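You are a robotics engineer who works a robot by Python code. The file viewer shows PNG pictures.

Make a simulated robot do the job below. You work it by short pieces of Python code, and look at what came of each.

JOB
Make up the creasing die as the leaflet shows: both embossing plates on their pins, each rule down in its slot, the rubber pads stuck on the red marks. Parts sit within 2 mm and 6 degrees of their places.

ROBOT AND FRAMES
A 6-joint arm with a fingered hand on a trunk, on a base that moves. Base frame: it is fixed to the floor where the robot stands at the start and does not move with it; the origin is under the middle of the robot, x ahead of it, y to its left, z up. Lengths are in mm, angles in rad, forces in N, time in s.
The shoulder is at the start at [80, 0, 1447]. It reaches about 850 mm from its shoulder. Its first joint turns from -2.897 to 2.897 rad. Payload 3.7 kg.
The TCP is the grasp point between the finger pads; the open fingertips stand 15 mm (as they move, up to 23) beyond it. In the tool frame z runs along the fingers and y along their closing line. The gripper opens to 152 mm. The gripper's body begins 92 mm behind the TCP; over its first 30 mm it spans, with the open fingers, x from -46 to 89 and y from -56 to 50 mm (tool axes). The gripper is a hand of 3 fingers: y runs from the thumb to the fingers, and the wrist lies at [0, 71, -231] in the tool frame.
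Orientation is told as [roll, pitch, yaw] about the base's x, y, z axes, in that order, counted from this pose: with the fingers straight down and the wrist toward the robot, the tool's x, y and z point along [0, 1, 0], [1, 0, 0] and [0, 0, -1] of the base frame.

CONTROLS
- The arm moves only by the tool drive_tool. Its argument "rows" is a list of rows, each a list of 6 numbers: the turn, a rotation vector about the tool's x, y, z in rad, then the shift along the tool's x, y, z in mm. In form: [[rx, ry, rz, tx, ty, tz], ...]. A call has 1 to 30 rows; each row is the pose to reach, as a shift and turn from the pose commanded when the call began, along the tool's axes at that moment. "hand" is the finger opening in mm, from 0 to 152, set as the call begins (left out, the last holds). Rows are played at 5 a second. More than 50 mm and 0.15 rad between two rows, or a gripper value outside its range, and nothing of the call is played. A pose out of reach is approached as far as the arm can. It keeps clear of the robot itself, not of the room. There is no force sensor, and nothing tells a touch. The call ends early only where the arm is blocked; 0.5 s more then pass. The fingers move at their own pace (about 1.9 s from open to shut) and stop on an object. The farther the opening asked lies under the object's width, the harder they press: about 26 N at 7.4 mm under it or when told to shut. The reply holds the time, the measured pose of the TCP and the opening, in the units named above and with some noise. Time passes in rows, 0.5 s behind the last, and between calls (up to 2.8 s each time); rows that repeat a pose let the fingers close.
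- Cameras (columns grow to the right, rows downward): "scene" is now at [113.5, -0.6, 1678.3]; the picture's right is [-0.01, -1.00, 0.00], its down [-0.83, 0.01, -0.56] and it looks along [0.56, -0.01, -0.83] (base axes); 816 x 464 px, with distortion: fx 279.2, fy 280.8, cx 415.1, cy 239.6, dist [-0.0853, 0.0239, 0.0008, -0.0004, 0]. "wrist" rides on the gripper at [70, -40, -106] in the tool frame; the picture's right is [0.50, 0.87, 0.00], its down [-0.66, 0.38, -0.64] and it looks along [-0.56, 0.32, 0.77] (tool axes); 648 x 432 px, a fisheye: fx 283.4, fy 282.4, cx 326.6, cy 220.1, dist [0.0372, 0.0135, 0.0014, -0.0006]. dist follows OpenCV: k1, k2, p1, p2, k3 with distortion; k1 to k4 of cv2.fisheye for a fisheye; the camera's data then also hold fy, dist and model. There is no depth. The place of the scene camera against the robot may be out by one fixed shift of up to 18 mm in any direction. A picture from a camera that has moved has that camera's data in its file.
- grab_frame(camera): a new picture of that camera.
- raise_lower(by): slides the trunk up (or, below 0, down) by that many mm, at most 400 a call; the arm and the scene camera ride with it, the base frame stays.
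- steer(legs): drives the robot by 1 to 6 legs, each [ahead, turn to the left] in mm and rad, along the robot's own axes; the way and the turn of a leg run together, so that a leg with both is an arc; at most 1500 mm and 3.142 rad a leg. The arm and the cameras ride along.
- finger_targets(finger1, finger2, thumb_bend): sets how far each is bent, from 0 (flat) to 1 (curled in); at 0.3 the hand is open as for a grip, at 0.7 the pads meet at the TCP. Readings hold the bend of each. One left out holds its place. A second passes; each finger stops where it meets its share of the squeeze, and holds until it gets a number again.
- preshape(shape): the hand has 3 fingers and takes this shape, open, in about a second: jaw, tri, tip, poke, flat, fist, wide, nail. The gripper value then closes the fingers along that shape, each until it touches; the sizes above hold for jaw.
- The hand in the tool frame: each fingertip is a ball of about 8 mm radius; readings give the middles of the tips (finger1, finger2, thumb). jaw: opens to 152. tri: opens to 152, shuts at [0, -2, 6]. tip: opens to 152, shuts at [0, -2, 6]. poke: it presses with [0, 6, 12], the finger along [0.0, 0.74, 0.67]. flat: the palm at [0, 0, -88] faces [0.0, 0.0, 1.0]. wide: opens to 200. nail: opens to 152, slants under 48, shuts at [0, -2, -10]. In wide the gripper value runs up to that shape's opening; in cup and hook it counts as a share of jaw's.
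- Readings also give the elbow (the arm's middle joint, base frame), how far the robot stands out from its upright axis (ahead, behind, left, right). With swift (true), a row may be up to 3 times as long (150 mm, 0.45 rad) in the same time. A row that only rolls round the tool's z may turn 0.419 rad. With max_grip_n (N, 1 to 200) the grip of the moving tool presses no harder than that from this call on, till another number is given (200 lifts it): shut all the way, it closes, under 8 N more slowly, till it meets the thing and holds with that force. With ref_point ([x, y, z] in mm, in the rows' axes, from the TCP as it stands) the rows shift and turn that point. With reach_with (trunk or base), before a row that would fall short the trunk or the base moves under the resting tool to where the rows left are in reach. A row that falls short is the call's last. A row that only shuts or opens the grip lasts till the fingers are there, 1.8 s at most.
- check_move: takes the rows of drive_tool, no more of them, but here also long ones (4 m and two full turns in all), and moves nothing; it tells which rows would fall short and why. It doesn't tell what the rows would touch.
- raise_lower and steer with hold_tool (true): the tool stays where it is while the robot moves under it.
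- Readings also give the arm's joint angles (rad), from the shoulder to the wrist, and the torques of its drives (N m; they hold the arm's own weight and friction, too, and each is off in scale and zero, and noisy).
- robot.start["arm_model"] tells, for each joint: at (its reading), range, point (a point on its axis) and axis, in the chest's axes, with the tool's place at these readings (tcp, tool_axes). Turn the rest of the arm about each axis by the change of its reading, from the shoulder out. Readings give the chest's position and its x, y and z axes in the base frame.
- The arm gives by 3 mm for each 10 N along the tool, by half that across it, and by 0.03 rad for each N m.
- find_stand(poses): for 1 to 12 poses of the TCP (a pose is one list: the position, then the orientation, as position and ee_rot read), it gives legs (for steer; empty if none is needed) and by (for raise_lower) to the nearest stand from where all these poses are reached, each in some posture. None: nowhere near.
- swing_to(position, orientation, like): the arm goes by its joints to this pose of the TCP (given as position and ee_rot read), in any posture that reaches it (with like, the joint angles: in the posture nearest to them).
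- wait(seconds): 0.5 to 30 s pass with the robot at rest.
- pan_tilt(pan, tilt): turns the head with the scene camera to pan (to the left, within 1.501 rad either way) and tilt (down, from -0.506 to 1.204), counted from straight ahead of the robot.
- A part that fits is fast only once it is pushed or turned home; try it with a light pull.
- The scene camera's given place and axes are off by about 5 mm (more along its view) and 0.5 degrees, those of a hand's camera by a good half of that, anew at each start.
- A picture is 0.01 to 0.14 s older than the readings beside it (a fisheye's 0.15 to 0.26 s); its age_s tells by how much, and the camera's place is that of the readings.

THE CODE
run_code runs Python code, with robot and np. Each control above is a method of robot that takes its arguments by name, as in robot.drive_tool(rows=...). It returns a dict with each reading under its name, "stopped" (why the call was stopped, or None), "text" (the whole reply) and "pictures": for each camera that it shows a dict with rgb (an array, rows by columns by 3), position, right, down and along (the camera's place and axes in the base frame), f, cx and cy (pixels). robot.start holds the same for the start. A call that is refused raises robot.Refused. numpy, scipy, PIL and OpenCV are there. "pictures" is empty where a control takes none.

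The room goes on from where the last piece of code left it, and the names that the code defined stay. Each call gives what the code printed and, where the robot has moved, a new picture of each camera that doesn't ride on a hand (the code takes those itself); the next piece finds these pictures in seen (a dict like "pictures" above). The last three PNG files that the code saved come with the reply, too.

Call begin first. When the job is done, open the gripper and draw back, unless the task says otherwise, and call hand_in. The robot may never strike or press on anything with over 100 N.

Request:
begin()

```text
The code runs in /workdir/runs/start0.
time: 0.0
position: [426.2, 423.2, 1088.7]
ee_rot: [-0.001, 0.001, -0.001]
grip_width: 152.0
shape: jaw
bend: [0.3, 0.3, 0.3]
fingertips: [[73.0, 41.8, 5.8], [-72.8, 42.1, 5.8], [0.8, -83.9, 5.9]]
joint angles: [-0.794, 1.222, 0.0, 0.316, 0.531, -2.011, 0.906]
joint torques: [-0.59, 18.39, 0.63, 4.39, 0.38, -0.45, -0.13]
elbow: [312.1, 239.8, 1363.7]
trunk travel left (down, up): [-808.0, 32.0]
robot x, y, heading: [-1.9, 0.5, 0.005]
stands out: [558.0, 268.0, 519.0, 304.0]
chest position: [-0.1, 0.4, 1447.8]
chest axes: [[1.0, 0.0, 0.0], [0.0, 1.0, -0.0002], [0.0, 0.0002, 1.0]]
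head pan, tilt: [-0.01, 0.972]
at 0 s; pictures: scene
```

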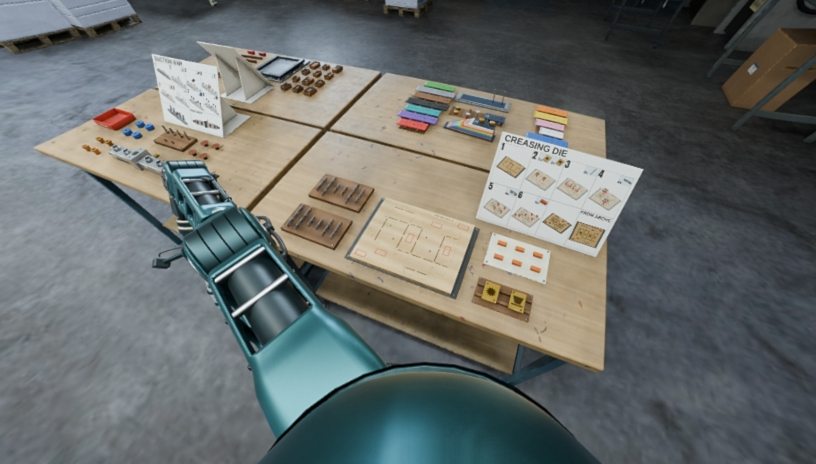

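```python
import numpy as np, cv2, json
from PIL import Image
for k,v in robot.start.items():
    if k not in('pictures','text'): print(k, v)
p=robot.start['pictures']['scene']
print({k:v for k,v in p.items() if k!='rgb'})
im=Image.fromarray(p['rgb'])
im.crop((260,110,680,340)).resize((1680,920),Image.LANCZOS).save('a.png')
r=robot.grab_frame(camera='wrist')
print(r['text'])
q=r['pictures']['wrist']
print({k:v for k,v in q.items() if k!='rgb'})
Image.fromarray(q['rgb']).save('b.png')
```

```text
stopped None
time 0.0
position [426.2, 423.2, 1088.7]
ee_rot [-0.001, 0.001, -0.001]
grip_width 152.0
shape jaw
bend [0.3, 0.3, 0.3]
fingertips [[73.0, 41.8, 5.8], [-72.8, 42.1, 5.8], [0.8, -83.9, 5.9]]
joint angles [-0.794, 1.222, 0.0, 0.316, 0.531, -2.011, 0.906]
joint torques [-0.59, 18.39, 0.63, 4.39, 0.38, -0.45, -0.13]
elbow [312.1, 239.8, 1363.7]
trunk travel left (down, up) [-808.0, 32.0]
robot x, y, heading [-1.9, 0.5, 0.005]
stands out [558.0, 268.0, 519.0, 304.0]
chest position [-0.1, 0.4, 1447.8]
chest axes [[1.0, 0.0, 0.0], [0.0, 1.0, -0.0002], [0.0, 0.0002, 1.0]]
head pan, tilt [-0.01, 0.972]
arm_model {'at': [-0.79378, 1.22243, 0.0, 0.31556, 0.53093, -2.0101, 0.90652], 'range': [[-2.86234, 2.86234], [-1.15192, 2.16421], [0.0, 0.0], [0.03491, 2.56563], [-2.86234, 2.86234], [-2.00713, 0.95993], [-3.00197, 3.00197]], 'point': [[80.0, -0.2, 98.3], [80.0, -0.2, 0.1], [147.4, 68.4, -34.9], [313.3, 237.1, -83.4], [371.1, 295.9, -121.2], [495.8, 422.8, -127.1], [450.8, 422.8, -180.7]], 'axis': [[0.0, 0.0002, -1.0], [0.7131, -0.7011, -0.0001], [0.0, 0.0, 0.0], [0.7131, -0.7011, -0.0001], [0.7007, 0.7127, -0.0327], [0.6032, -0.6164, -0.5062], [-0.6427, 0.0001, -0.7661]], 'slides': [False, False, False, False, False, False, False], 'tcp': [425.1, 422.8, -357.6], 'tool_axes':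 [[-0.0001, 1.0, 0.0001], [1.0, 0.0001, 0.0001], [0.0001, 0.0001, -1.0]]}
{'position': array([ 1.1350e+02, -6.0000e-01,  1.6783e+03]), 'right': array([-1.050e-02, -9.999e-01,  2.000e-04]), 'down': array([-0.8259,  0.0086, -0.5637]), 'along': array([ 0.5637, -0.006 , -0.826 ]), 'f': 279.2, 'cx': 415.1, 'cy': 239.6, 'fy': 280.8, 'dist': array([-0.0853,  0.0239,  0.0008, -0.0004,  0.    ]), 'model': 'radial', 'age_s': 0.026}
taken
{'position': array([ 385.2,  492.7, 1194. ]), 'right': array([8.660e-01, 5.002e-01, 2.000e-04]), 'down': array([ 0.3829, -0.6632,  0.6431]), 'along': array([ 0.3218, -0.5568, -0.7658]), 'f': 283.4, 'cx': 326.6, 'cy': 220.1, 'fy': 282.4, 'dist': array([ 0.0372,  0.0135,  0.0014, -0.0006]), 'model': 'fisheye', 'age_s': 0.261}
at 0 s; pictures: a.png, b.png
```

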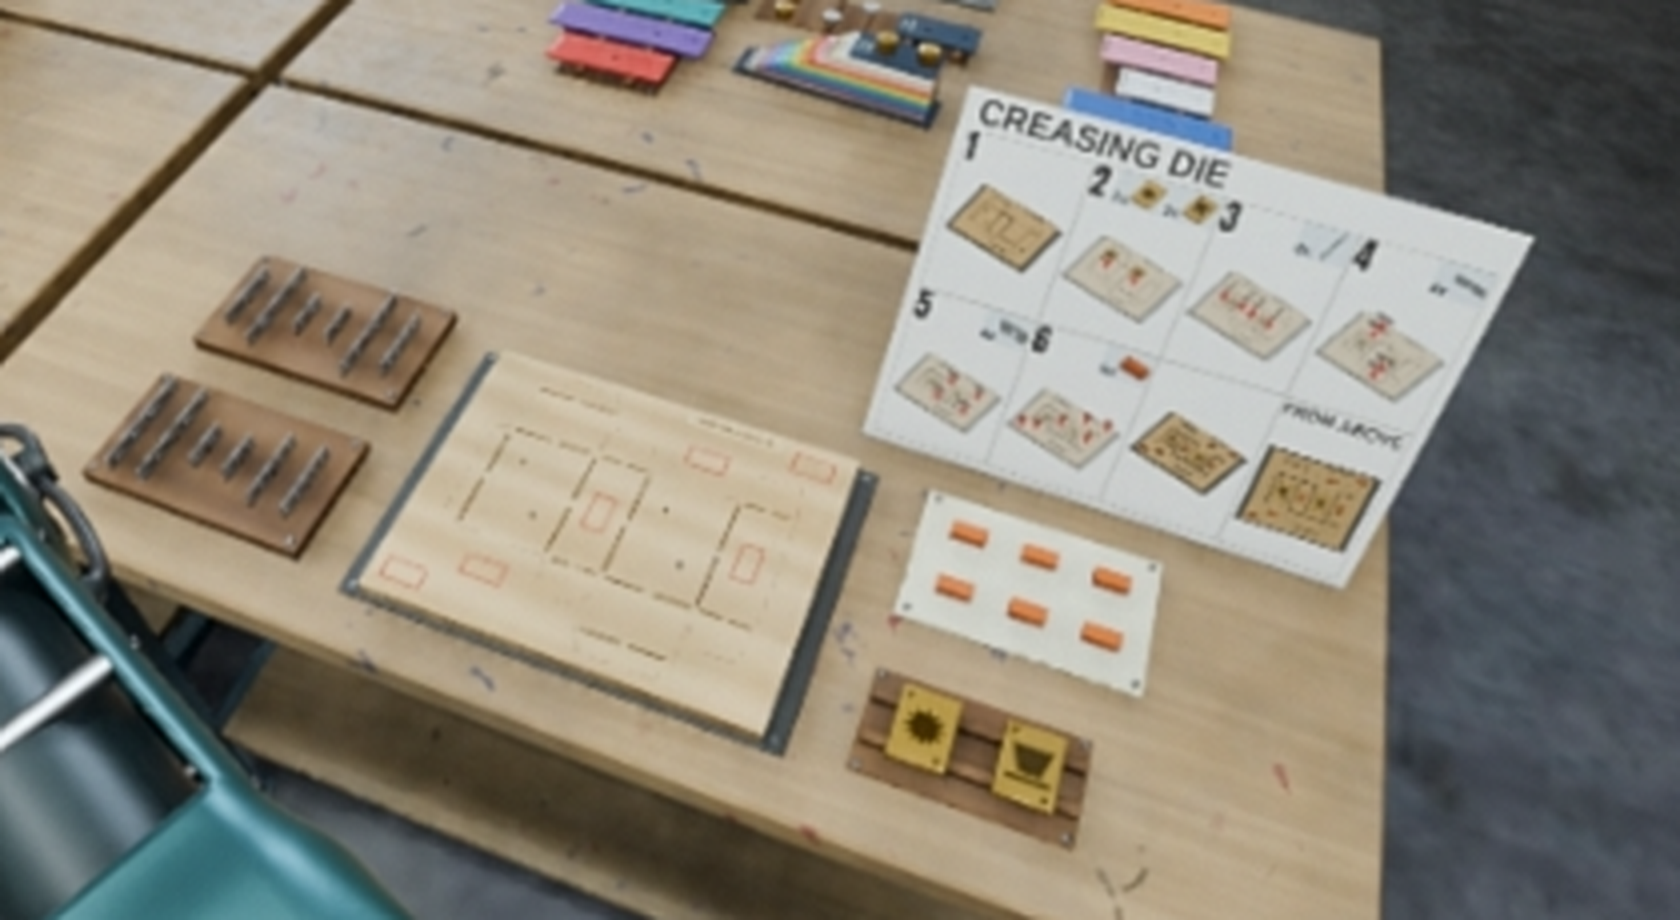

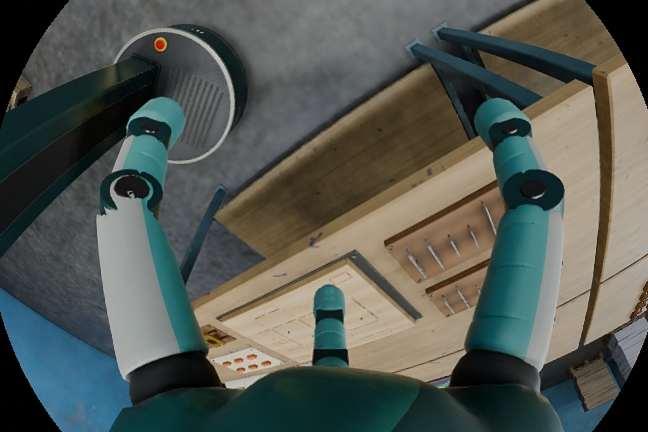

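```python
lib = r'''
import numpy as np, cv2, pickle, os, time
from PIL import Image, ImageDraw
from scipy.spatial.transform import Rotation as Rot
R0=np.array([[0,1,0],[1,0,0],[0,0,-1.]]).T
def rpy2R(e): return Rot.from_euler('xyz',e).as_matrix()@R0
def R2rpy(R): return Rot.from_matrix(R@R0.T).as_euler('xyz')
def camR(c):
    M=np.stack([c['right'],c['down'],c['along']],1).astype(float)
    u,s,vt=np.linalg.svd(M); return u@vt
def cam_proj(c,Pc):
    Pc=np.atleast_2d(Pc); d=c['dist']
    if c['model']=='fisheye':
        r=np.hypot(Pc[:,0],Pc[:,1])+1e-12; th=np.arctan2(r,Pc[:,2])
        td=th*(1+d[0]*th**2+d[1]*th**4+d[2]*th**6+d[3]*th**8)
        x=Pc[:,0]/r*td; y=Pc[:,1]/r*td
    else:
        a=Pc[:,0]/Pc[:,2]; b=Pc[:,1]/Pc[:,2]; r2=a*a+b*b
        k=1+d[0]*r2+d[1]*r2**2+d[4]*r2**3
        x=a*k+2*d[2]*a*b+d[3]*(r2+2*a*a); y=b*k+d[2]*(r2+2*b*b)+2*d[3]*a*b
    return np.stack([c['f']*x+c['cx'],c['fy']*y+c['cy']],1)
def proj(c,P):
    return cam_proj(c,(np.atleast_2d(P)-np.array(c['position']))@camR(c))
def cam_ray(c,uv):
    uv=np.atleast_2d(np.array(uv,float)); d=c['dist']
    x=(uv[:,0]-c['cx'])/c['f']; y=(uv[:,1]-c['cy'])/c['fy']
    if c['model']=='fisheye':
        td=np.hypot(x,y)+1e-12; th=td.copy()
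        for i in range(20): th=td/(1+d[0]*th**2+d[1]*th**4+d[2]*th**6+d[3]*th**8)
        v=np.stack([x/td*np.sin(th),y/td*np.sin(th),np.cos(th)],1)
    else:
        a=x.copy(); b=y.copy()
        for i in range(40):
            r2=a*a+b*b; k=1+d[0]*r2+d[1]*r2**2+d[4]*r2**3
            a,b=(x-2*d[2]*a*b-d[3]*(r2+2*a*a))/k,(y-d[2]*(r2+2*b*b)-2*d[3]*a*b)/k
        v=np.stack([a,b,np.ones_like(a)],1); v/=np.linalg.norm(v,axis=1)[:,None]
    return v
def ray(c,uv): return cam_ray(c,uv)@camR(c).T
def onz(c,uv,z):
    v=ray(c,uv); p=np.array(c['position']); return p+v*((z-p[2])/v[:,2])[:,None]
def tri(obs):
    A=np.zeros((3,3)); b=np.zeros(3)
    for c,uv in obs:
        v=ray(c,uv)[0]; M=np.eye(3)-np.outer(v,v); A+=M; b+=M@np.array(c['position'])
    P=np.linalg.solve(A,b)
    return P,[np.round(proj(c,P)[0]-uv,1) for c,uv in obs]
def crop(c,box,s,fn=None,grid=0):
    rgb=c['rgb'] if isinstance(c,dict) else c
    im=Image.fromarray(rgb).crop(box); im=im.resize((int(im.width*s),int(im.height*s)),Image.BICUBIC)
    if grid:
        d=ImageDraw.Draw(im)
        for u in range((box[0]//grid+1)*grid,box[2],grid):
            X=(u+.5-box[0])*s; d.line([X,0,X,8],fill=(255,255,0)); d.text((X+2,8),str(u),fill=(255,255,0))
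        for v in range((box[1]//grid+1)*grid,box[3],grid):
            Y=(v+.5-box[1])*s; d.line([0,Y,8,Y],fill=(255,255,0)); d.text((10,Y-5),str(v),fill=(255,255,0))
    if fn: im.save(fn)
    return im
def rect(c,O,ex,ey,w,h,s):
    """picture of the plane O+a*ex+b*ey, a in 0..w (right), b in 0..h (down), s px/mm"""
    a,b=np.meshgrid((np.arange(int(w*s))+.5)/s,(np.arange(int(h*s))+.5)/s)
    P=np.array(O)+a.reshape(-1,1)*np.array(ex)+b.reshape(-1,1)*np.array(ey)
    uv=proj(c,P).reshape(a.shape+(2,)).astype(np.float32)
    return cv2.remap(c['rgb'],uv[...,0],uv[...,1],cv2.INTER_CUBIC)
'''
open('lib.py','w').write(lib); exec(lib)
S0=robot.start['pictures']['scene']; W0=q
crop(W0,(180,170,520,400),4,'a.png',20)
```

```text
at 0 s; pictures: a.png
```

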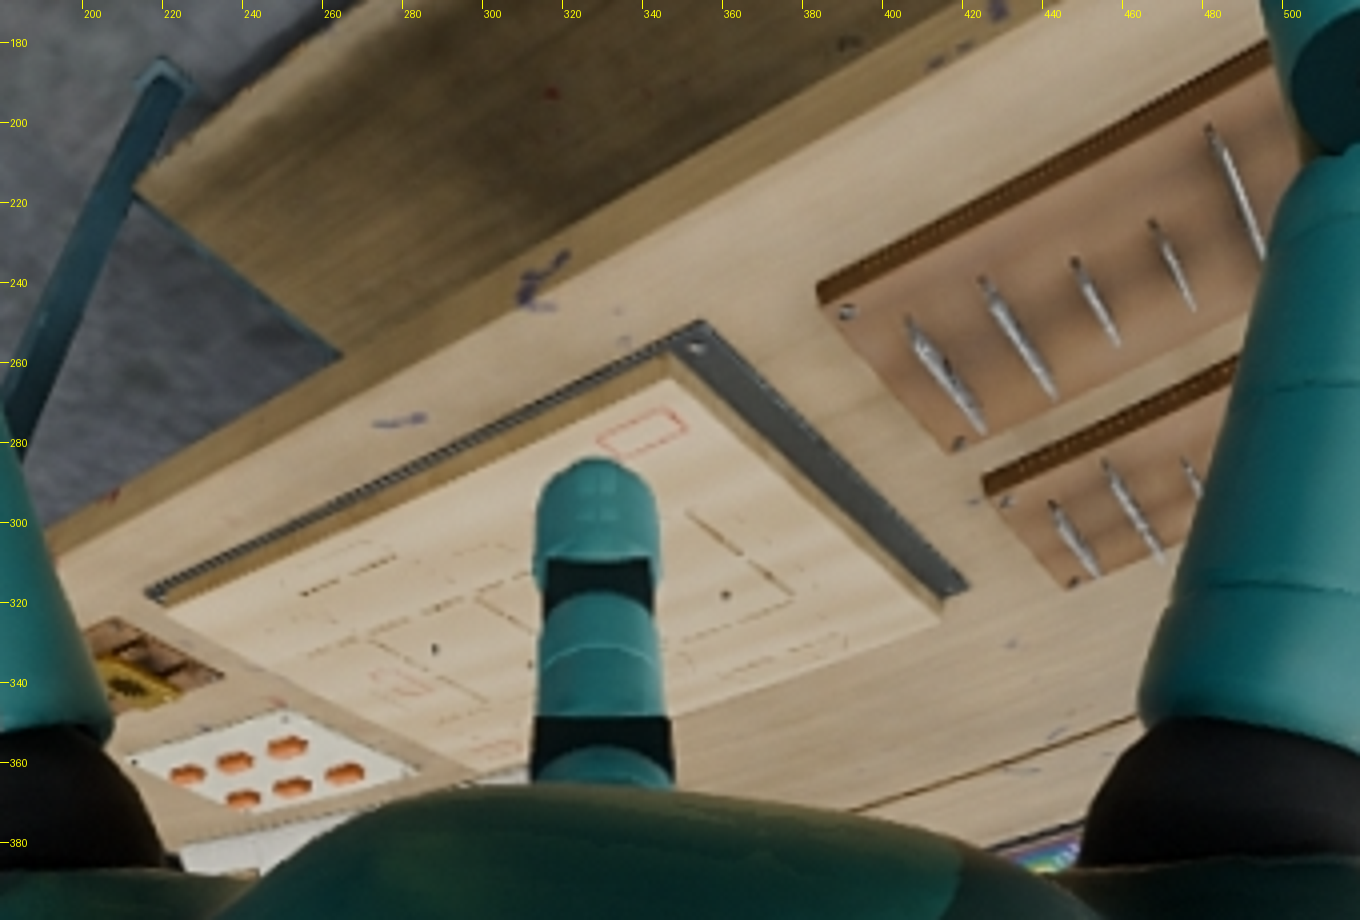

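```python
for a,b in [((349.5,255),(346.5,264.5)),((383.7,197.5),(414.5,324.5)),((450,294),(220.8,321.5)),((498,256.5),(251,355.5))]:
    print(tri([(S0,a),(W0,b)]))
```

```text
(array([587.27290392, 209.68064539, 895.03472729]), [array([0. , 0.5]), array([0.8, 0.7])])
(array([835.90420316, 109.36670082, 896.26638854]), [array([0.3, 0.9]), array([1.3, 0.9])])
(array([ 454.70972247, -110.61381213,  888.0317219 ]), [array([ 0. , -0.6]), array([-0.6, -0.5])])
(array([ 585.59354035, -283.38163161,  879.63975356]), [array([0. , 0.5]), array([0.4, 0.4])])
at 0 s; pictures: none, as the robot has not moved
```

```python
yaw=-0.39
ea=np.array([np.cos(yaw),np.sin(yaw),0]); eb=np.array([-np.sin(yaw),np.cos(yaw),0])
O=1000*ea+900*eb+np.array([0,0,878])
im=rect(S0,O,-eb,-ea,1400,800,1.0)
im=Image.fromarray(im); d=ImageDraw.Draw(im)
for b in range(-400,900,100):
    d.line([900-b,0,900-b,800],fill=(255,255,0)); d.text((902-b,2),str(b),fill=(255,0,0))
for a in range(300,1000,100):
    d.line([0,1000-a,1400,1000-a],fill=(255,255,0)); d.text((2,1002-a),str(a),fill=(255,0,0))
im.save('a.png')
```

```text
at 0 s; pictures: a.png
```

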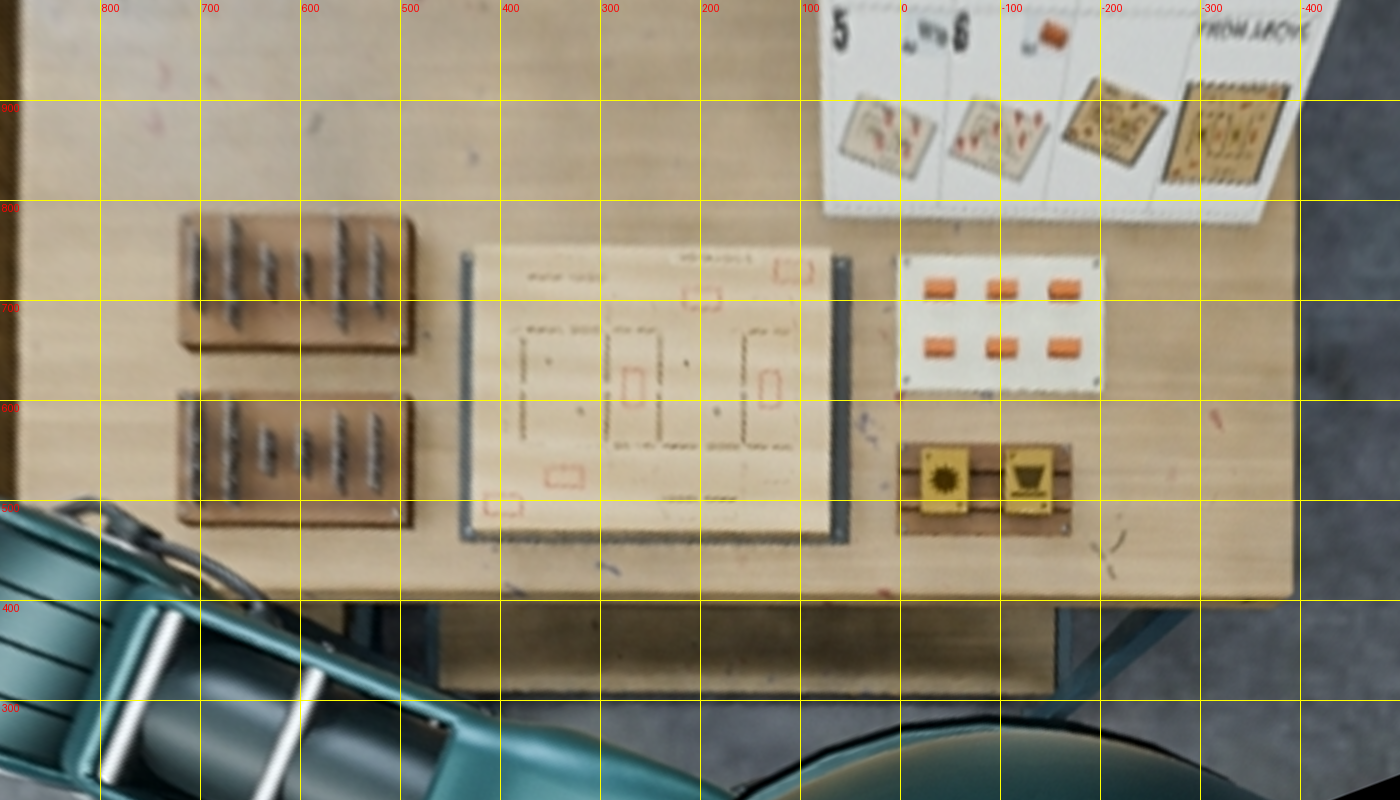

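```python
AM=robot.start['arm_model']
lib2=r'''
from scipy.optimize import least_squares
IDX=[0,1,3,4,5,6]
q0=np.array(AM['at']); AX=np.array(AM['axis']); PT=np.array(AM['point']); RG=np.array(AM['range'])
for i in IDX: AX[i]/=np.linalg.norm(AX[i])
TA=np.array(AM['tool_axes']).T
def fk(q):
    R=np.eye(3); t=np.zeros(3)
    for i in IDX:
        Ri=Rot.from_rotvec(AX[i]*(q[i]-q0[i])).as_matrix()
        t=t+R@(PT[i]-Ri@PT[i]); R=R@Ri
    return R@np.array(AM['tcp'])+t, R@TA
def ik(p,R,qs):
    def f(x):
        q=np.zeros(7); q[IDX]=x; P,Q=fk(q)
        return np.r_[P-p,300*Rot.from_matrix(Q@R.T).as_rotvec()]
    x0=np.clip(np.array(qs)[IDX],RG[IDX,0]+1e-4,RG[IDX,1]-1e-4)
    s=least_squares(f,x0,bounds=(RG[IDX,0],RG[IDX,1]),max_nfev=60)
    q=np.zeros(7); q[IDX]=s.x
    return q,np.linalg.norm(s.fun)
'''
open('lib2.py','w').write(lib2); exec(lib2)
rng=np.random.default_rng(0)
def iks(p,R,n=12):
    out=[]
    for k in range(n):
        qs=rng.uniform(RG[:,0],RG[:,1]); qs[0]=-np.arctan2(p[1],p[0]-80); 
        q,e=ik(p,R,qs)
        if e<0.5 and not any(np.abs(q-o).max()<0.05 for o in out): out.append(q)
    return out
np.set_printoptions(precision=2,suppress=True,linewidth=160)
for p in [(560,0,-540),(500,-420,-540),(700,450,-540)]:
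  for y in (0,90,135,180,225,270):
    print(p,y,iks(np.array(p,float),rpy2R([0,0,np.radians(y)]),8))
```

```text
(560, 0, -540) 0 []
(560, 0, -540) 90 [array([-0.15,  0.62,  0.  ,  0.89, -0.69, -1.62, -1.42])]
(560, 0, -540) 135 [array([-0.12,  0.41,  0.  ,  1.25, -0.56, -1.24, -2.17])]
(560, 0, -540) 180 []
(560, 0, -540) 225 [array([ 0.12,  0.41,  0.  ,  1.25,  0.56, -1.24,  2.17])]
(560, 0, -540) 270 [array([ 0.15,  0.62,  0.  ,  0.89,  0.69, -1.62,  1.42])]
(500, -420, -540) 0 []
(500, -420, -540) 90 []
(500, -420, -540) 135 []
(500, -420, -540) 180 []
(500, -420, -540) 225 []
(500, -420, -540) 270 []
(700, 450, -540) 0 []
(700, 450, -540) 90 []
(700, 450, -540) 135 []
(700, 450, -540) 180 []
(700, 450, -540) 225 []
(700, 450, -540) 270 []
at 0 s; pictures: none, as the robot has not moved
```

```python
def margin(q): return min(np.minimum(q-RG[:,0],RG[:,1]-q)[IDX])
for dz in (-520,-450,-380,-300,-220,-140):
    print('dz',dz)
    for r in (300,380,460,540,620,700):
        row=[]
        for y in (0,20,40,60,90,120,150,165):
            p=np.array([80+r,0,dz],float); R=rpy2R([0,0,np.radians(y)])
            q,e=ik(p,R,[-0.1,0.8,0,1.0,-0.5*np.sin(np.radians(y)),-1.6,-np.radians(y)*0.95])
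            row.append('%5.2f(%4.1f)'%(margin(q),q[3]) if e<0.5 else '     --    ')
        print('  r',r,' '.join(row))
```

```text
dz -520
  r 300      --          --          --          --      0.04( 1.9)  0.36( 2.0)  0.51( 2.1)  0.20( 2.1)
  r 380      --          --          --          --      0.13( 1.6)  0.43( 1.7)  0.48( 1.8)  0.18( 1.8)
  r 460  0.00( 0.4)      --          --      0.06( 0.9)  0.27( 1.1)  0.54( 1.3)  0.50( 1.5)  0.19( 1.5)
  r 540      --          --          --          --          --      0.75( 0.8)  0.57( 1.0)  0.23( 1.1)
  r 620      --          --          --          --          --          --          --          --    
  r 700      --          --          --          --          --          --          --          --    
dz -450
  r 300      --          --          --          --          --      0.15( 2.2)  0.30( 2.3)  0.14( 2.3)
  r 380      --          --          --          --          --      0.22( 1.9)  0.38( 2.0)  0.13( 2.0)
  r 460      --          --          --          --      0.08( 1.4)  0.34( 1.6)  0.40( 1.7)  0.14( 1.7)
  r 540      --          --          --          --      0.32( 0.8)  0.52( 1.1)  0.45( 1.3)  0.16( 1.3)
  r 620      --          --          --          --          --          --      0.48( 0.5)  0.24( 0.7)
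  r 700      --          --          --          --          --          --          --          --    
dz -380
  r 300      --          --          --          --          --          --      0.12( 2.4)  0.07( 2.5)
  r 380      --          --          --          --          --      0.03( 2.0)  0.21( 2.2)  0.07( 2.2)
  r 460      --          --          --          --          --      0.16( 1.7)  0.31( 1.8)  0.09( 1.9)
  r 540      --          --          --          --      0.13( 1.0)  0.34( 1.3)  0.37( 1.4)  0.12( 1.5)
  r 620      --          --          --          --          --      0.28( 0.3)  0.48( 0.8)  0.17( 0.9)
  r 700      --          --          --          --          --          --          --          --    
dz -300
  r 300      --          --          --          --          --          --          --          --    
  r 380      --          --          --          --          --          --          --          --    
  r 460      --          --          --          --          --          --      0.11( 1.9)  0.04( 2.0)
  r 540      --          --          --          --          --      0.17( 1.4)  0.29( 1.5)  0.08( 1.6)
  r 620      --          --          --          --          --      0.48( 0.7)  0.39( 1.0)  0.13( 1.1)
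  r 700      --          --          --          --          --          --          --          --    
dz -220
  r 300      --          --          --          --          --          --          --          --    
  r 380      --          --          --          --          --          --          --          --    
  r 460      --          --          --          --          --          --          --          --    
  r 540      --          --          --          --          --      0.03( 1.4)  0.14( 1.6)  0.04( 1.6)
  r 620      --          --          --          --          --      0.35( 0.7)  0.33( 1.0)  0.09( 1.1)
  r 700      --          --          --          --          --          --          --          --    
dz -140
  r 300      --          --          --          --          --          --          --          --    
  r 380      --          --          --          --          --          --          --          --    
  r 460      --          --          --          --          --          --          --          --    
  r 540      --          --          --          --          --          --      0.02( 1.5)  0.01( 1.6)
  r 620      --          --          --          --          --      0.28( 0.6)  0.30( 1.0)  0.07( 1.0)
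  r 700      --          --          --          --          --          --          --          --
at 0 s; pictures: none, as the robot has not moved
```

```python
def AB(P): P=np.atleast_2d(P); return np.stack([P@ea,P@eb,P[:,2]],1).round(1)
P,e=tri([(S0,(514,373)),(W0,(213,216))]); print('shelf corner',AB(P),e)
print('feet',AB(onz(W0,[(221,188),(414,47),(441,32)],0)))
print('shelf edge',AB(onz(W0,[(213,216),(428,66)],P[2])))
P,e=tri([(S0,(603,371)),(W0,(192,302))]); print(AB(P),e)
crop(W0,(0,0,648,300),2.4,'a.png',20)
crop(S0,(150,220,650,420),3,'b.png',20)
```

```text
shelf corner [[ 489.1 -337.5  180.3]] [array([-0.1,  0.5]), array([0.4, 0.3])]
feet [[ 450.8 -313.3    0. ]
 [ 458.2  820.8    0. ]
 [ 463.6  951.     0. ]]
shelf edge [[ 486.5 -337.2  180.3]
 [ 499.7  796.2  180.3]]
[[ 598.1 -598.6  486.8]] [array([ -1.3, -13. ]), array([-8.5, -5.9])]
at 0 s; pictures: a.png, b.png
```

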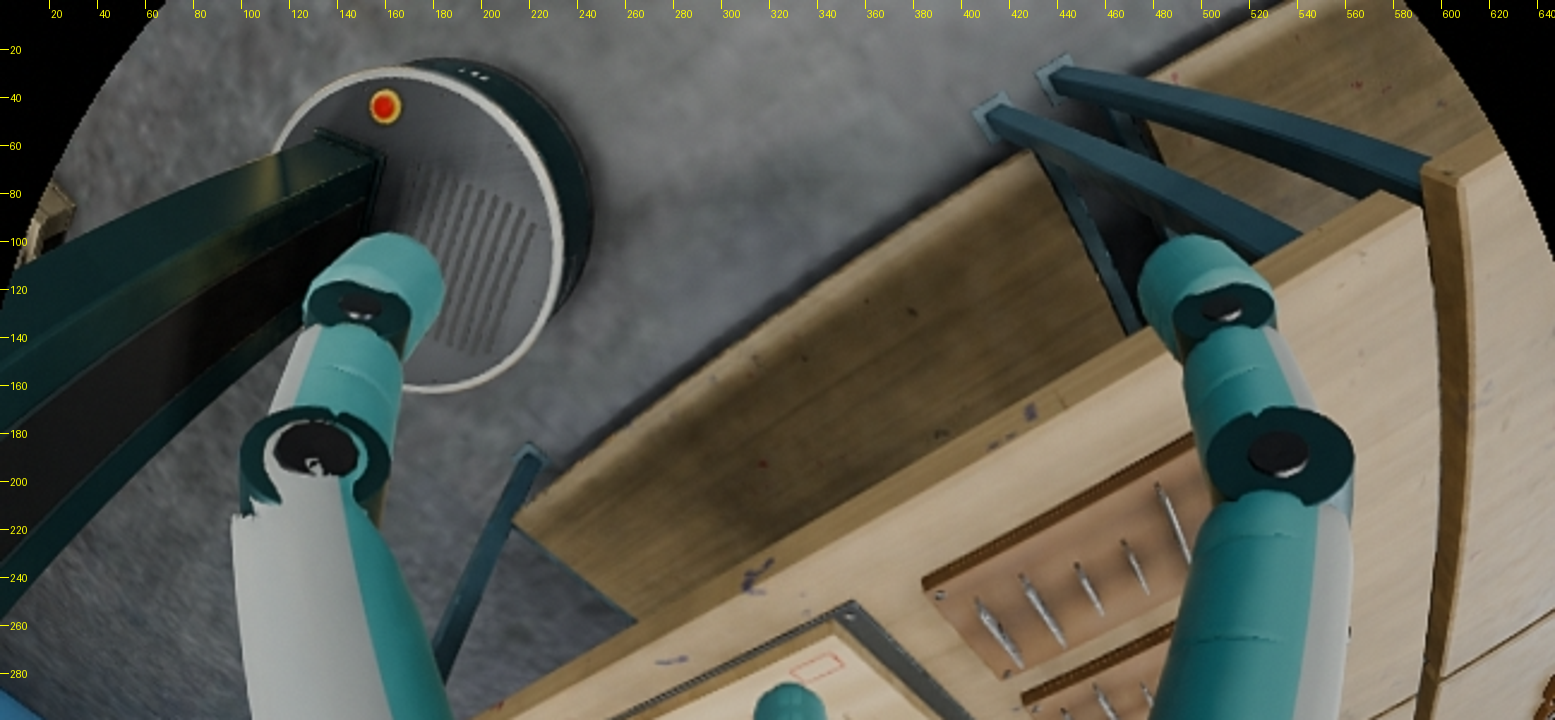

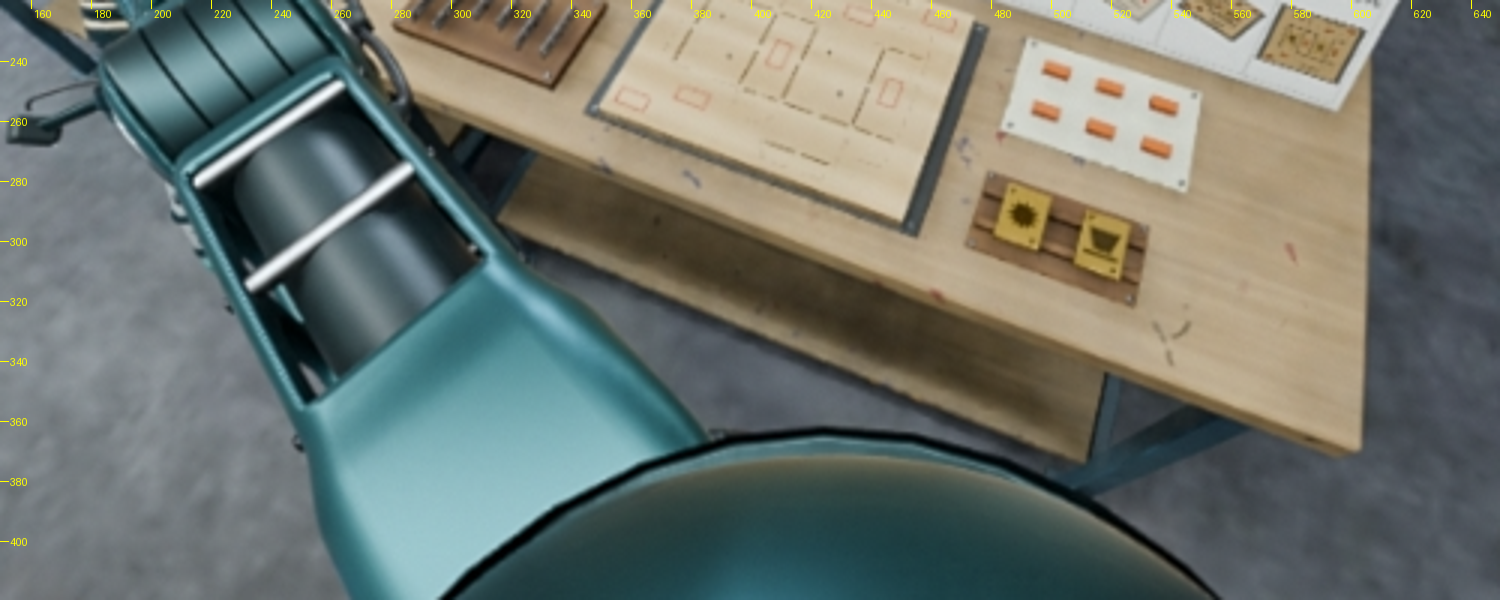

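```python
print(r.keys())
L=[];C=[]
for i in range(8):
    r=robot.wait(seconds=0.5); L.append(r['position']+[1000*x for x in r['ee_rot']]+r['joint angles'])
    c=robot.grab_frame(camera='wrist')['pictures']['wrist']; C.append(np.r_[c['position'],1000*c['right'],1000*c['along']])
np.set_printoptions(precision=3)
print(np.array(L)); print(np.array(C)); print(r['text'])
ims=[]
for h in (30,8):
    r=robot.drive_tool(rows=[[0]*6]*2,hand=h); r=robot.wait(seconds=1.5); print(r['grip_width'],r['fingertips'],r['bend'],list(r['pictures']))
    ims.append(robot.grab_frame(camera='wrist')['pictures']['wrist']['rgb'])
Image.fromarray(np.hstack(ims)).save('a.png')
```

```text
Traceback (most recent call last):
  File "code8", line 2, in <module>
    print(r.keys())
          ^^^^^^
AttributeError: 'int' object has no attribute 'keys'
at 0 s; pictures: none, as the robot has not moved
```

```python
L=[];C=[]
for i in range(8):
    r=robot.wait(seconds=0.5); L.append(list(r['position'])+[1000*x for x in r['ee_rot']]+list(r['joint angles']))
    g=robot.grab_frame(camera='wrist'); c=g['pictures']['wrist']; C.append(np.r_[c['position'],1000*c['right'],1000*c['along']])
np.set_printoptions(precision=3)
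print(g.keys(), r.keys())
print(np.array(L)); print(np.array(C)); print(r['text'])
ims=[]
for h in (30,8):
    r=robot.drive_tool(rows=[[0]*6]*2,hand=h); print(list(r['pictures'])); r=robot.wait(seconds=1.5); print(r['grip_width'],r['fingertips'],r['bend'])
    ims.append(robot.grab_frame(camera='wrist')['pictures']['wrist']['rgb'])
Image.fromarray(np.hstack(ims)).save('a.png')
```

```text
dict_keys(['stopped', 'text', 'taken', 'pictures']) dict_keys(['stopped', 'text', 'time', 'position', 'ee_rot', 'grip_width', 'shape', 'bend', 'fingertips', 'joint angles', 'joint torques', 'elbow', 'trunk travel left (down, up)', 'robot x, y, heading', 'stands out', 'chest position', 'chest axes', 'head pan, tilt', 'pictures'])
[[ 426.2    423.3   1088.8     -1.       1.      -1.      -0.794    1.222    0.       0.316    0.531   -2.011    0.906]
 [ 426.2    423.2   1088.8     -1.       1.      -1.      -0.794    1.222    0.       0.316    0.531   -2.011    0.906]
 [ 426.2    423.2   1088.7     -1.       1.      -1.      -0.794    1.222    0.       0.316    0.531   -2.011    0.906]
 [ 426.2    423.2   1088.7     -1.       1.      -1.      -0.794    1.222    0.       0.316    0.531   -2.011    0.906]
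 [ 426.2    423.2   1088.7     -1.       1.      -1.      -0.794    1.222    0.       0.316    0.531   -2.011    0.906]
 [ 426.2    423.2   1088.7     -1.       1.      -1.      -0.794    1.222    0.       0.316    0.531   -2.011    0.906]
 [ 426.2    423.2   1088.7     -1.       1.      -1.      -0.794    1.222    0.       0.316    0.531   -2.011    0.906]
 [ 426.2    423.2   1088.7     -1.       1.      -1.      -0.794    1.222    0.       0.316    0.531   -2.011    0.906]]
[[ 385.2  492.7 1194.   865.9  500.3    0.3  321.9 -556.8 -765.8]
 [ 385.2  492.7 1194.   866.   500.2    0.3  321.8 -556.9 -765.8]
 [ 385.2  492.7 1194.   866.   500.2    0.2  321.8 -556.9 -765.8]
 [ 385.2  492.7 1194.   866.   500.2    0.2  321.8 -556.9 -765.8]
 [ 385.2  492.7 1194.   866.   500.2    0.2  321.8 -556.9 -765.8]
 [ 385.2  492.7 1194.   866.   500.2    0.2  321.8 -556.8 -765.8]
 [ 385.2  492.7 1194.   866.   500.2    0.2  321.8 -556.8 -765.8]
 [ 385.2  492.7 1194.   866.   500.2    0.2  321.8 -556.8 -765.8]]
time: 4.1
position: [426.2, 423.2, 1088.7]
ee_rot: [-0.001, 0.001, -0.001]
grip_width: 152.0
shape: jaw
bend: [0.3, 0.3, 0.3]
fingertips: [[73.0, 41.8, 5.8], [-72.8, 42.1, 5.8], [0.8, -83.9, 5.9]]
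joint angles: [-0.794, 1.222, 0.0, 0.316, 0.531, -2.011, 0.906]
joint torques: [-0.59, 18.39, 0.63, 4.52, 0.37, -0.47, -0.11]
elbow: [312.1, 239.8, 1363.7]
trunk travel left (down, up): [-808.0, 32.0]
robot x, y, heading: [-1.9, 0.5, 0.005]
stands out: [558.0, 268.0, 519.0, 304.0]
chest position: [0.0, 0.4, 1447.8]
chest axes: [[1.0, 0.0, 0.0], [0.0, 1.0, -0.0002], [0.0, 0.0002, 1.0]]
head pan, tilt: [-0.01, 0.972]
[]
29.5 [[20.3, 11.8, 6.6], [-20.6, 11.0, 5.5], [-0.1, -23.5, 5.9]] [0.62, 0.62, 0.62]
[]
7.7 [[10.3, 6.3, 6.2], [-9.7, 5.7, 6.3], [0.2, -13.0, 6.4]] [0.68, 0.68, 0.68]
at 11 s; pictures: scene, a.png
```

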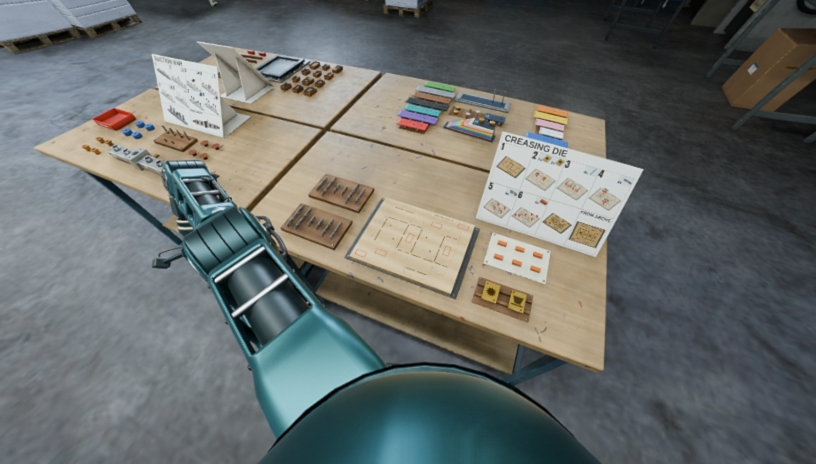

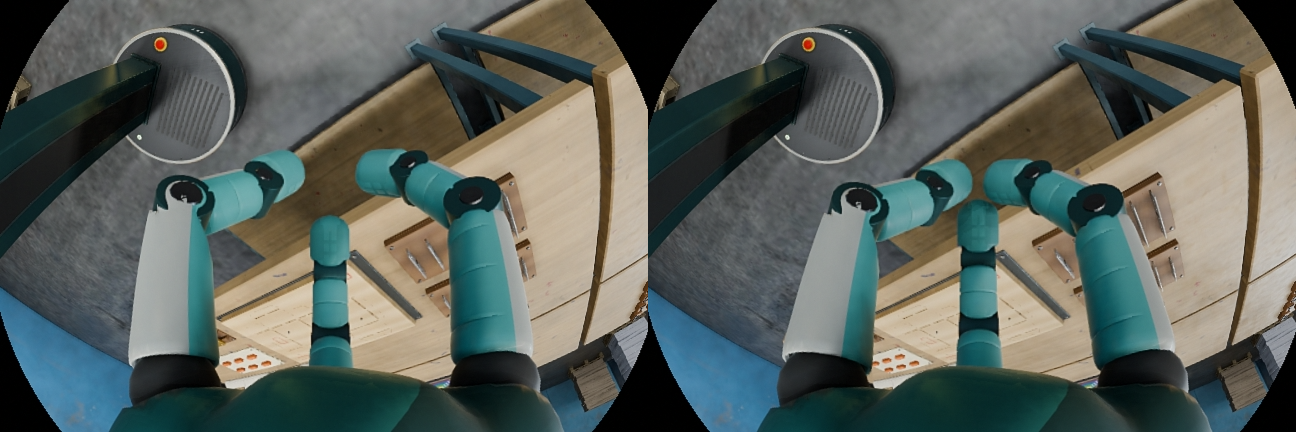

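```python
lib3=r'''
ST={}
def upd(r):
    if 'position' in r: ST.clear(); ST.update(r)
    if r.get('stopped'): print('STOPPED:',r['stopped'])
    return r
def pose(): return np.array(ST['position'],float), rpy2R(ST['ee_rot'])
def wait(s=0.5): return upd(robot.wait(seconds=s))
def mkrows(p0,Ra,p,R,step,rstep):
    t=Ra.T@(np.array(p)-p0); rv=Rot.from_matrix(Ra.T@R).as_rotvec()
    n=max(1,int(np.ceil(max(np.linalg.norm(t)/step,np.linalg.norm(rv)/rstep))))
    return [list(np.r_[rv,t]*(i+1)/n) for i in range(n)]
def play(rows,**kw):
    """rows relative to the pose at the start, any number of them"""
    Rb=np.eye(3); tb=np.zeros(3)
    for k in range(0,len(rows),30):
        ch=[]
        for w in rows[k:k+30]:
            Rw=Rot.from_rotvec(w[:3]).as_matrix()
            ch.append([float(x) for x in np.r_[Rot.from_matrix(Rb.T@Rw).as_rotvec(),Rb.T@(np.array(w[3:])-tb)]])
        r=upd(robot.drive_tool(rows=ch,**kw))
        if r['stopped']: return r
        Rb=Rw; tb=np.array(w[3:])
    return r
def goto(p,R=None,step=25,rstep=0.1,check=True,**kw):
    p0,Ra=pose()
    if R is None: R=Ra
    rows=mkrows(p0,Ra,p,R,step,rstep)
    return play(rows,**kw)
def rel(d,step=10,**kw):
    p0,Ra=pose(); return play(mkrows(p0,Ra,p0+np.array(d,float),Ra,step,0.1),**kw)
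def W(a,b,z): return a*ea+b*eb+np.array([0,0,z])
def RY(deg): return rpy2R([0,0,np.radians(deg)+yaw])
def chest(): return np.array(ST['chest position']), np.array(ST['chest axes']).T
def myik(p,R,qs=None,ch=None):
    cp,cR=ch if ch else chest()
    q,e=ik(cR.T@(np.array(p)-cp),cR.T@R,ST['joint angles'] if qs is None else qs)
    return q,e,min(np.minimum(q-RG[:,0],RG[:,1]-q)[IDX])
def pathok(p,R,n=6,frm=None,q=None):
    p0,Ra=frm if frm else pose(); rv=Rot.from_matrix(Ra.T@R).as_rotvec(); q=ST['joint angles'] if q is None else q; m=9; E=0; el=9
    for i in range(1,n+1):
        q,e,mm=myik(p0+(np.array(p)-p0)*i/n,Ra@Rot.from_rotvec(rv*i/n).as_matrix(),q); m=min(m,mm); E=max(E,e); el=min(el,q[3])
    return E<0.5, round(m,2), round(el,2), q
os.makedirs('sh',exist_ok=True)
try: SH
except NameError: SH=[]
def shot(tag='',settle=0.5):
    if settle: wait(settle)
    c=robot.grab_frame(camera='wrist')['pictures']['wrist']; c=dict(c)
    c['st']={k:v for k,v in ST.items() if k not in('pictures','text')}; c['tag']=tag; c['i']=len(SH); SH.append(c)
    pickle.dump(c,open('sh/%04d.pk'%c['i'],'wb'))
    return c
def info():
    p,R=pose(); e=R2rpy(R)
    print('tcp',AB(p)[0],'rp',np.round(e[:2],3),'yawT %.1f'%((np.degrees(e[2]-yaw)+180)%360-180),'q',np.round(ST['joint angles'],2),'grip',ST['grip_width'],'t',ST['time'])
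'''
open('lib3.py','w').write(lib3); exec(lib3)
upd(robot.drive_tool(rows=[[0]*6]*2,hand=152))
upd(robot.raise_lower(by=25))
p=np.array([540,120,1090.]); R=rpy2R([0,0,np.radians(-125)])
q,e,m=myik(p,R,[0,0.8,0,1.2,0.5,-1.6,2.2]); print(q,e,m)
if e<0.5:
    r=upd(robot.swing_to(position=list(p),orientation=list(R2rpy(R)),like=list(q))); print(r['text'])
```

```text
[-0.145  0.5    0.     1.724  0.49  -1.686  2.521] 3.0947432953162307e-13 0.32076916105777853
time: 17.4
position: [538.5, 118.9, 1090.6]
ee_rot: [-0.002, 0.005, -2.186]
grip_width: 151.1
shape: jaw
bend: [0.3, 0.3, 0.31]
fingertips: [[72.7, 41.9, 6.7], [-72.7, 42.4, 7.4], [-0.1, -84.0, 6.1]]
joint angles: [-0.145, 0.497, 0.0, 1.724, 0.492, -1.679, 2.524]
joint torques: [-0.11, 12.9, 0.65, 5.02, 0.35, 0.28, -0.15]
elbow: [272.9, 30.0, 1189.3]
trunk travel left (down, up): [-833.0, 7.0]
robot x, y, heading: [-1.9, 0.5, 0.005]
stands out: [650.0, 268.0, 304.0, 304.0]
chest position: [-0.0, 0.6, 1472.1]
chest axes: [[1.0, 0.0, 0.0001], [0.0, 1.0, 0.0001], [-0.0001, -0.0001, 1.0]]
head pan, tilt: [-0.01, 0.972]
at 17 s; pictures: scene
```

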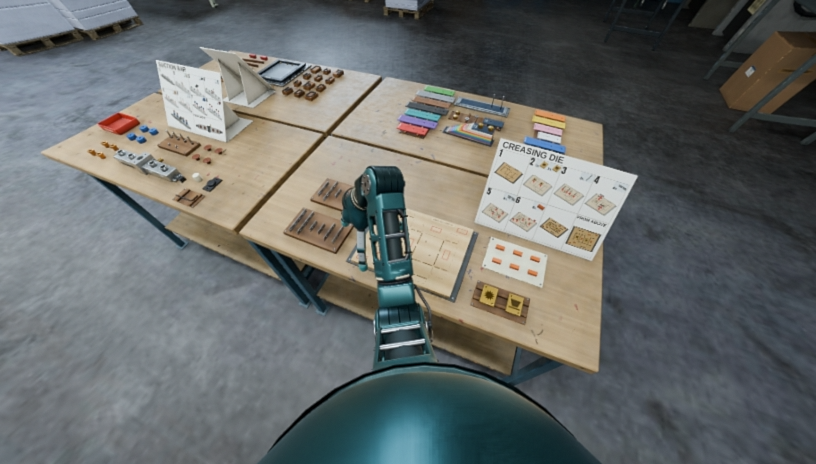

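```python
def base(): 
    x,y,h=ST['robot x, y, heading']; cp,cR=chest(); P=AB(cp)[0]; return P[0],P[1],np.arctan2(cR[1,0],cR[0,0])-yaw
a0,b0,h0=base(); print(a0,b0,h0)
da,db=170-a0,110-b0; th=np.arctan2(db,da)
r=upd(robot.steer(legs=[[0,float(th-h0)],[float(np.hypot(da,db)),0],[0,float(-th)]])); print(r['text']); print(base()); info()
c=shot('A0'); Image.fromarray(c['rgb'][::-1,::-1]).save('a.png')
```

```text
-0.2 0.6 0.39
time: 21.5
position: [746.2, -57.2, 1090.3]
ee_rot: [0.0, 0.004, -2.573]
grip_width: 151.1
shape: jaw
bend: [0.3, 0.3, 0.31]
fingertips: [[72.7, 41.9, 6.7], [-72.7, 42.4, 7.4], [-0.1, -84.0, 6.1]]
joint angles: [-0.145, 0.499, 0.0, 1.723, 0.49, -1.682, 2.522]
joint torques: [-0.7, 13.4, 0.58, 4.69, 0.2, 0.3, -0.12]
elbow: [464.0, -42.9, 1185.9]
trunk travel left (down, up): [-833.0, 7.0]
robot x, y, heading: [196.1, 35.6, -0.39]
stands out: [650.0, 268.0, 304.0, 304.0]
chest position: [200.4, 36.5, 1472.0]
chest axes: [[0.9255, -0.3788, -0.0003], [0.3788, 0.9255, -0.0005], [0.0005, 0.0004, 1.0]]
head pan, tilt: [-0.01, 0.972]
(np.float64(171.5), np.float64(109.9), np.float64(0.001508796953223257))
tcp [ 711.9  230.8 1090.3] rp [0.    0.004] yawT -125.1 q [-0.14  0.5   0.    1.72  0.49 -1.68  2.52] grip 151.1 t 21.5
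at 22 s; pictures: scene, a.png
```

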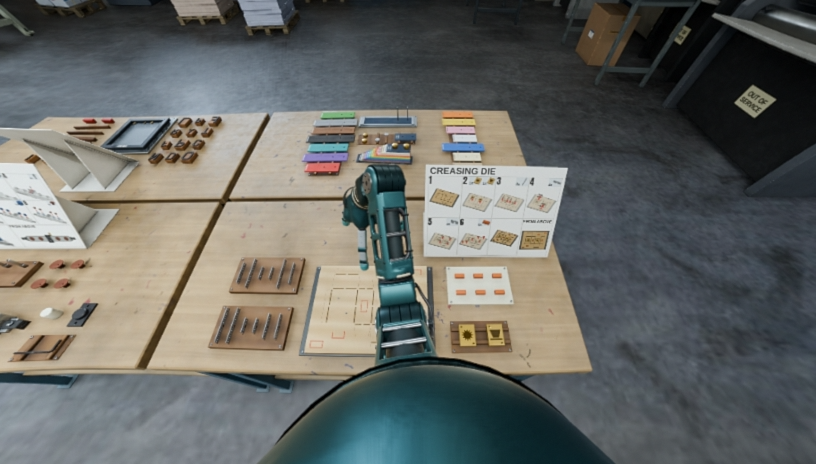

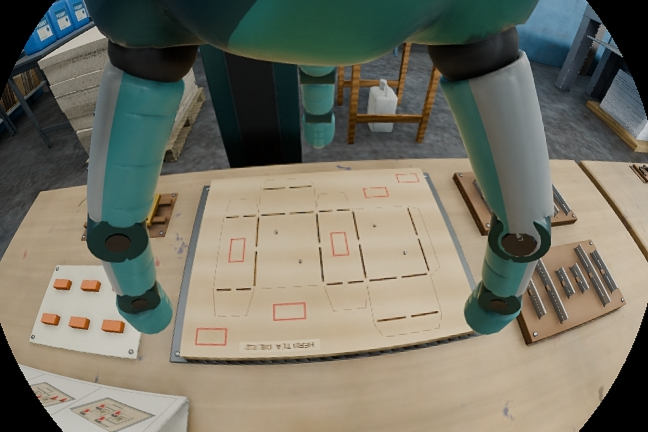

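```python
S1=seen['scene']
LC=[]
for a,b in [((502,131.5),(426,165)),((643,169),(567.5,168)),((595.5,256.5),(549,257)),((475.5,218),(424.5,256.5))]:
    P,e=tri([(S0,a),(S1,b)]); LC.append(P); print(AB(P),e)
crop(S1,(400,150,600,370),5,'a.png',20)
```

```text
[[ 917.4   71.7 1158.1]] [array([-0.,  0.]), array([ 0., -0.])]
[[ 906.3 -348.1 1161.3]] [array([-0.4,  0.2]), array([ 0.3, -0.2])]
[[ 747.6 -341.2  915.6]] [array([ 0.4, -0.1]), array([-0.3,  0.2])]
[[761.8  73.1 903.8]] [array([-0.1,  0. ]), array([ 0.1, -0. ])]
at 22 s; pictures: a.png
```

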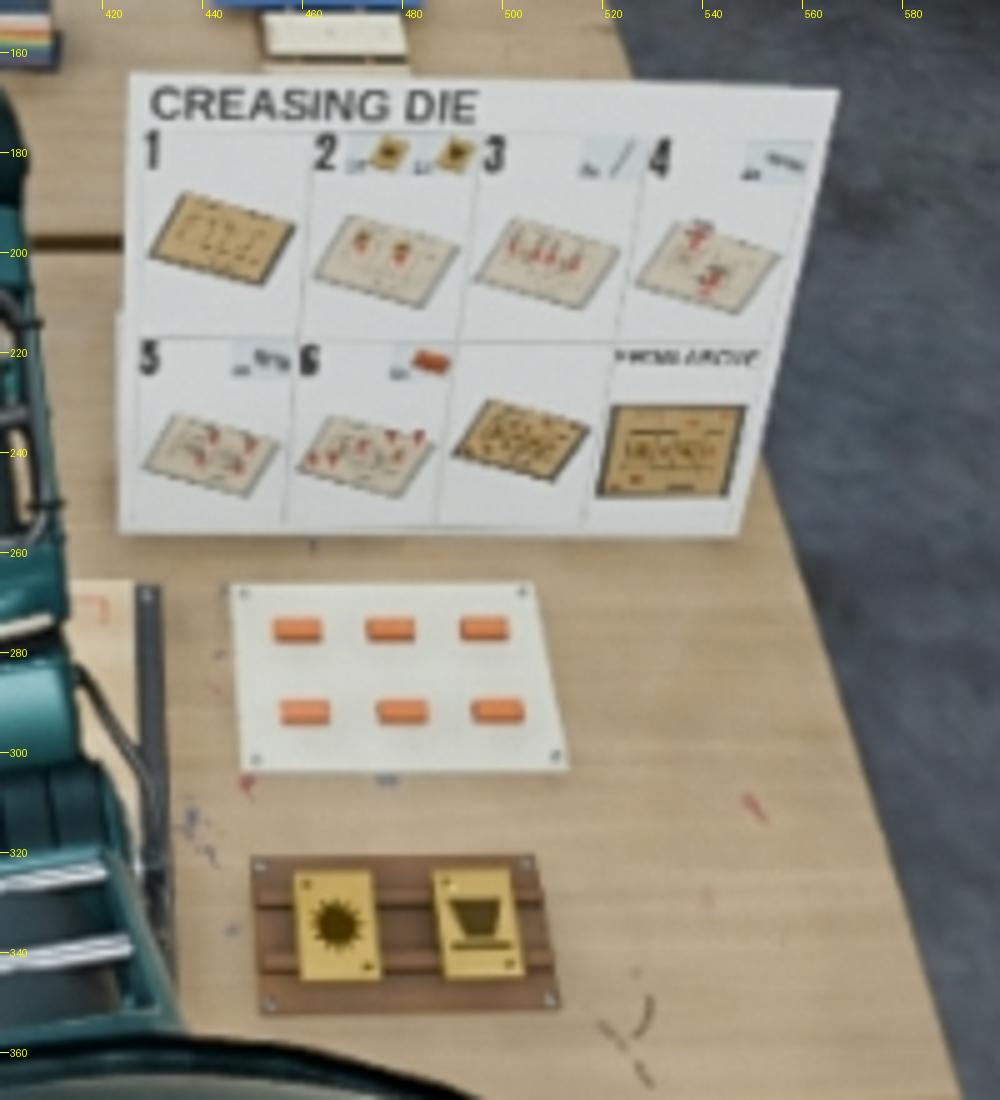

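```python
LC=np.array(LC); Lc=LC.mean(0); u,s,vt=np.linalg.svd(LC-Lc); Ln=vt[2]*np.sign(vt[2][2]); print(AB(Ln)*1,Ln)
Lx=(LC[1]+LC[2]-LC[0]-LC[3]); Lx-=Ln*(Lx@Ln); Lx/=np.linalg.norm(Lx); Ly=np.cross(Lx,Ln); print(Lx,Ly)
CAMP=np.array([70,-40,-106.])
ang=np.linspace(0,2*np.pi,18,endpoint=False)
HULL=np.array([[100*np.cos(t),100*np.sin(t),z] for t in ang for z in (14,-60,-141)]+[[0,71,-231]])
def planview(T,dist=200,n=150,qref=None,seed=0):
    g=np.random.default_rng(seed); best=None
    qref=np.array(ST['joint angles'] if qref is None else qref)
    for k in range(n):
        z=-Ln+g.normal(0,0.22,3); z/=np.linalg.norm(z)
        x=g.normal(size=3); x-=z*(x@z); x/=np.linalg.norm(x); R=np.stack([x,np.cross(z,x),z],1)
        v=np.array([-0.866*np.sin(0.36),0.5*np.sin(0.36),np.cos(0.36)])
        p=T-R@(CAMP+dist*v)
        H=HULL@R.T+p
        if ((H-Lc)@Ln).min()<45 or H[:,2].min()<945: continue
        q,e,m=myik(p,R,qref)
        if e>0.5 or m<0.15 or q[3]<0.5: continue
        cost=np.abs(q-qref).sum()*0.15+np.arccos(-(R@v)@Ln)
        if best is None or cost<best[0]: best=(cost,p,R,q)
    return best
def LP(x,y): return Lc+Lx*(x-210)+Ly*(y-148)
PL=[]; qr=None
for xy in [(120,100),(300,100),(350,225),(120,225)]:
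    b=planview(LP(*xy),dist=215,n=500,qref=qr); PL.append(b)
    if b: qr=b[3]; print(xy,round(b[0],2),AB(b[1]),np.round(R2rpy(b[2]),2),np.round(b[3],2))
    else: print(xy,None)
```

```text
[[-0.8  0.   0.5]] [-0.769  0.354  0.532]
[-0.408 -0.913  0.018] [-0.492  0.203 -0.846]
(120, 100) 0.5 [[ 779.5  -16.2 1111.9]] [0.2  1.12 2.67] [0.2  0.02 0.   1.74 0.5  0.08 2.55]
(300, 100) 0.55 [[ 779.2 -204.6 1128.9]] [-0.34  0.94  2.13] [ 0.68  0.3   0.    1.57  1.03 -0.37  2.37]
(350, 225) 0.37 [[ 719.8 -256.4 1035.7]] [-0.53  0.69  1.8 ] [ 0.82  0.28  0.    1.38  0.95 -0.33  2.59]
(120, 225) 0.66 [[ 724.9  -42.7 1032.5]] [-0.34  0.76  2.3 ] [ 0.48 -0.02  0.    1.77  0.86 -0.38  2.54]
at 22 s; pictures: none, as the robot has not moved
```

```python
def clear(p,R,n=10):
    p0,Ra=pose(); rv=Rot.from_matrix(Ra.T@R).as_rotvec(); dl=1e9; dz=1e9
    for i in range(n+1):
        H=HULL@(Ra@Rot.from_rotvec(rv*i/n).as_matrix()).T+p0+(p-p0)*i/n
        m=(H@eb)<110
        if m.any(): dl=min(dl,((H[m]-Lc)@Ln).min())
        dz=min(dz,H[:,2].min())
    return round(dl),round(dz)
def safego(p,R,minl=35,minz=935,**kw):
    ok=pathok(p,R,8); cl=clear(p,R)
    if not ok[0] or cl[0]<minl or cl[1]<minz: raise Exception('path %s %s'%(ok,cl))
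    r=goto(p,R,**kw)
    if r['stopped']: raise Exception('stopped')
safego(W(690,120,1120),PL[0][2])
ims=[]
for b in PL:
    safego(b[1],b[2]); c=shot('leaf',0.8); info(); ims.append(c)
Image.fromarray(np.vstack([np.hstack([c['rgb'] for c in ims[:2]]),np.hstack([c['rgb'] for c in ims[2:]])])).save('a.png')
Image.fromarray(np.vstack([np.hstack([rect(c,LP(x,y),Lx,Ly,250,170,3.2) for c,(x,y) in zip(ims[:2],[(-10,0),(180,0)])]),np.hstack([rect(c,LP(x,y),Lx,Ly,250,170,3.2) for c,(x,y) in zip(ims[:1:-1],[(-10,140),(180,140)])])])).save('b.png')
```

```text
Traceback (most recent call last):
  File "code14", line 15, in <module>
    safego(W(690,120,1120),PL[0][2])
    ~~~~~~^^^^^^^^^^^^^^^^^^^^^^^^^^
  File "code14", line 12, in safego
    if not ok[0] or cl[0]<minl or cl[1]<minz: raise Exception('path %s %s'%(ok,cl))
                                              ^^^^^^^^^^^^^^^^^^^^^^^^^^^^^^^^^^^^^
Exception: path (np.False_, np.float64(0.0), np.float64(1.91), array([-0.342, -0.222,  0.   ,  2.013,  1.438,  0.568,  1.472])) (114, 1024)
at 22 s; pictures: none, as the robot has not moved
```

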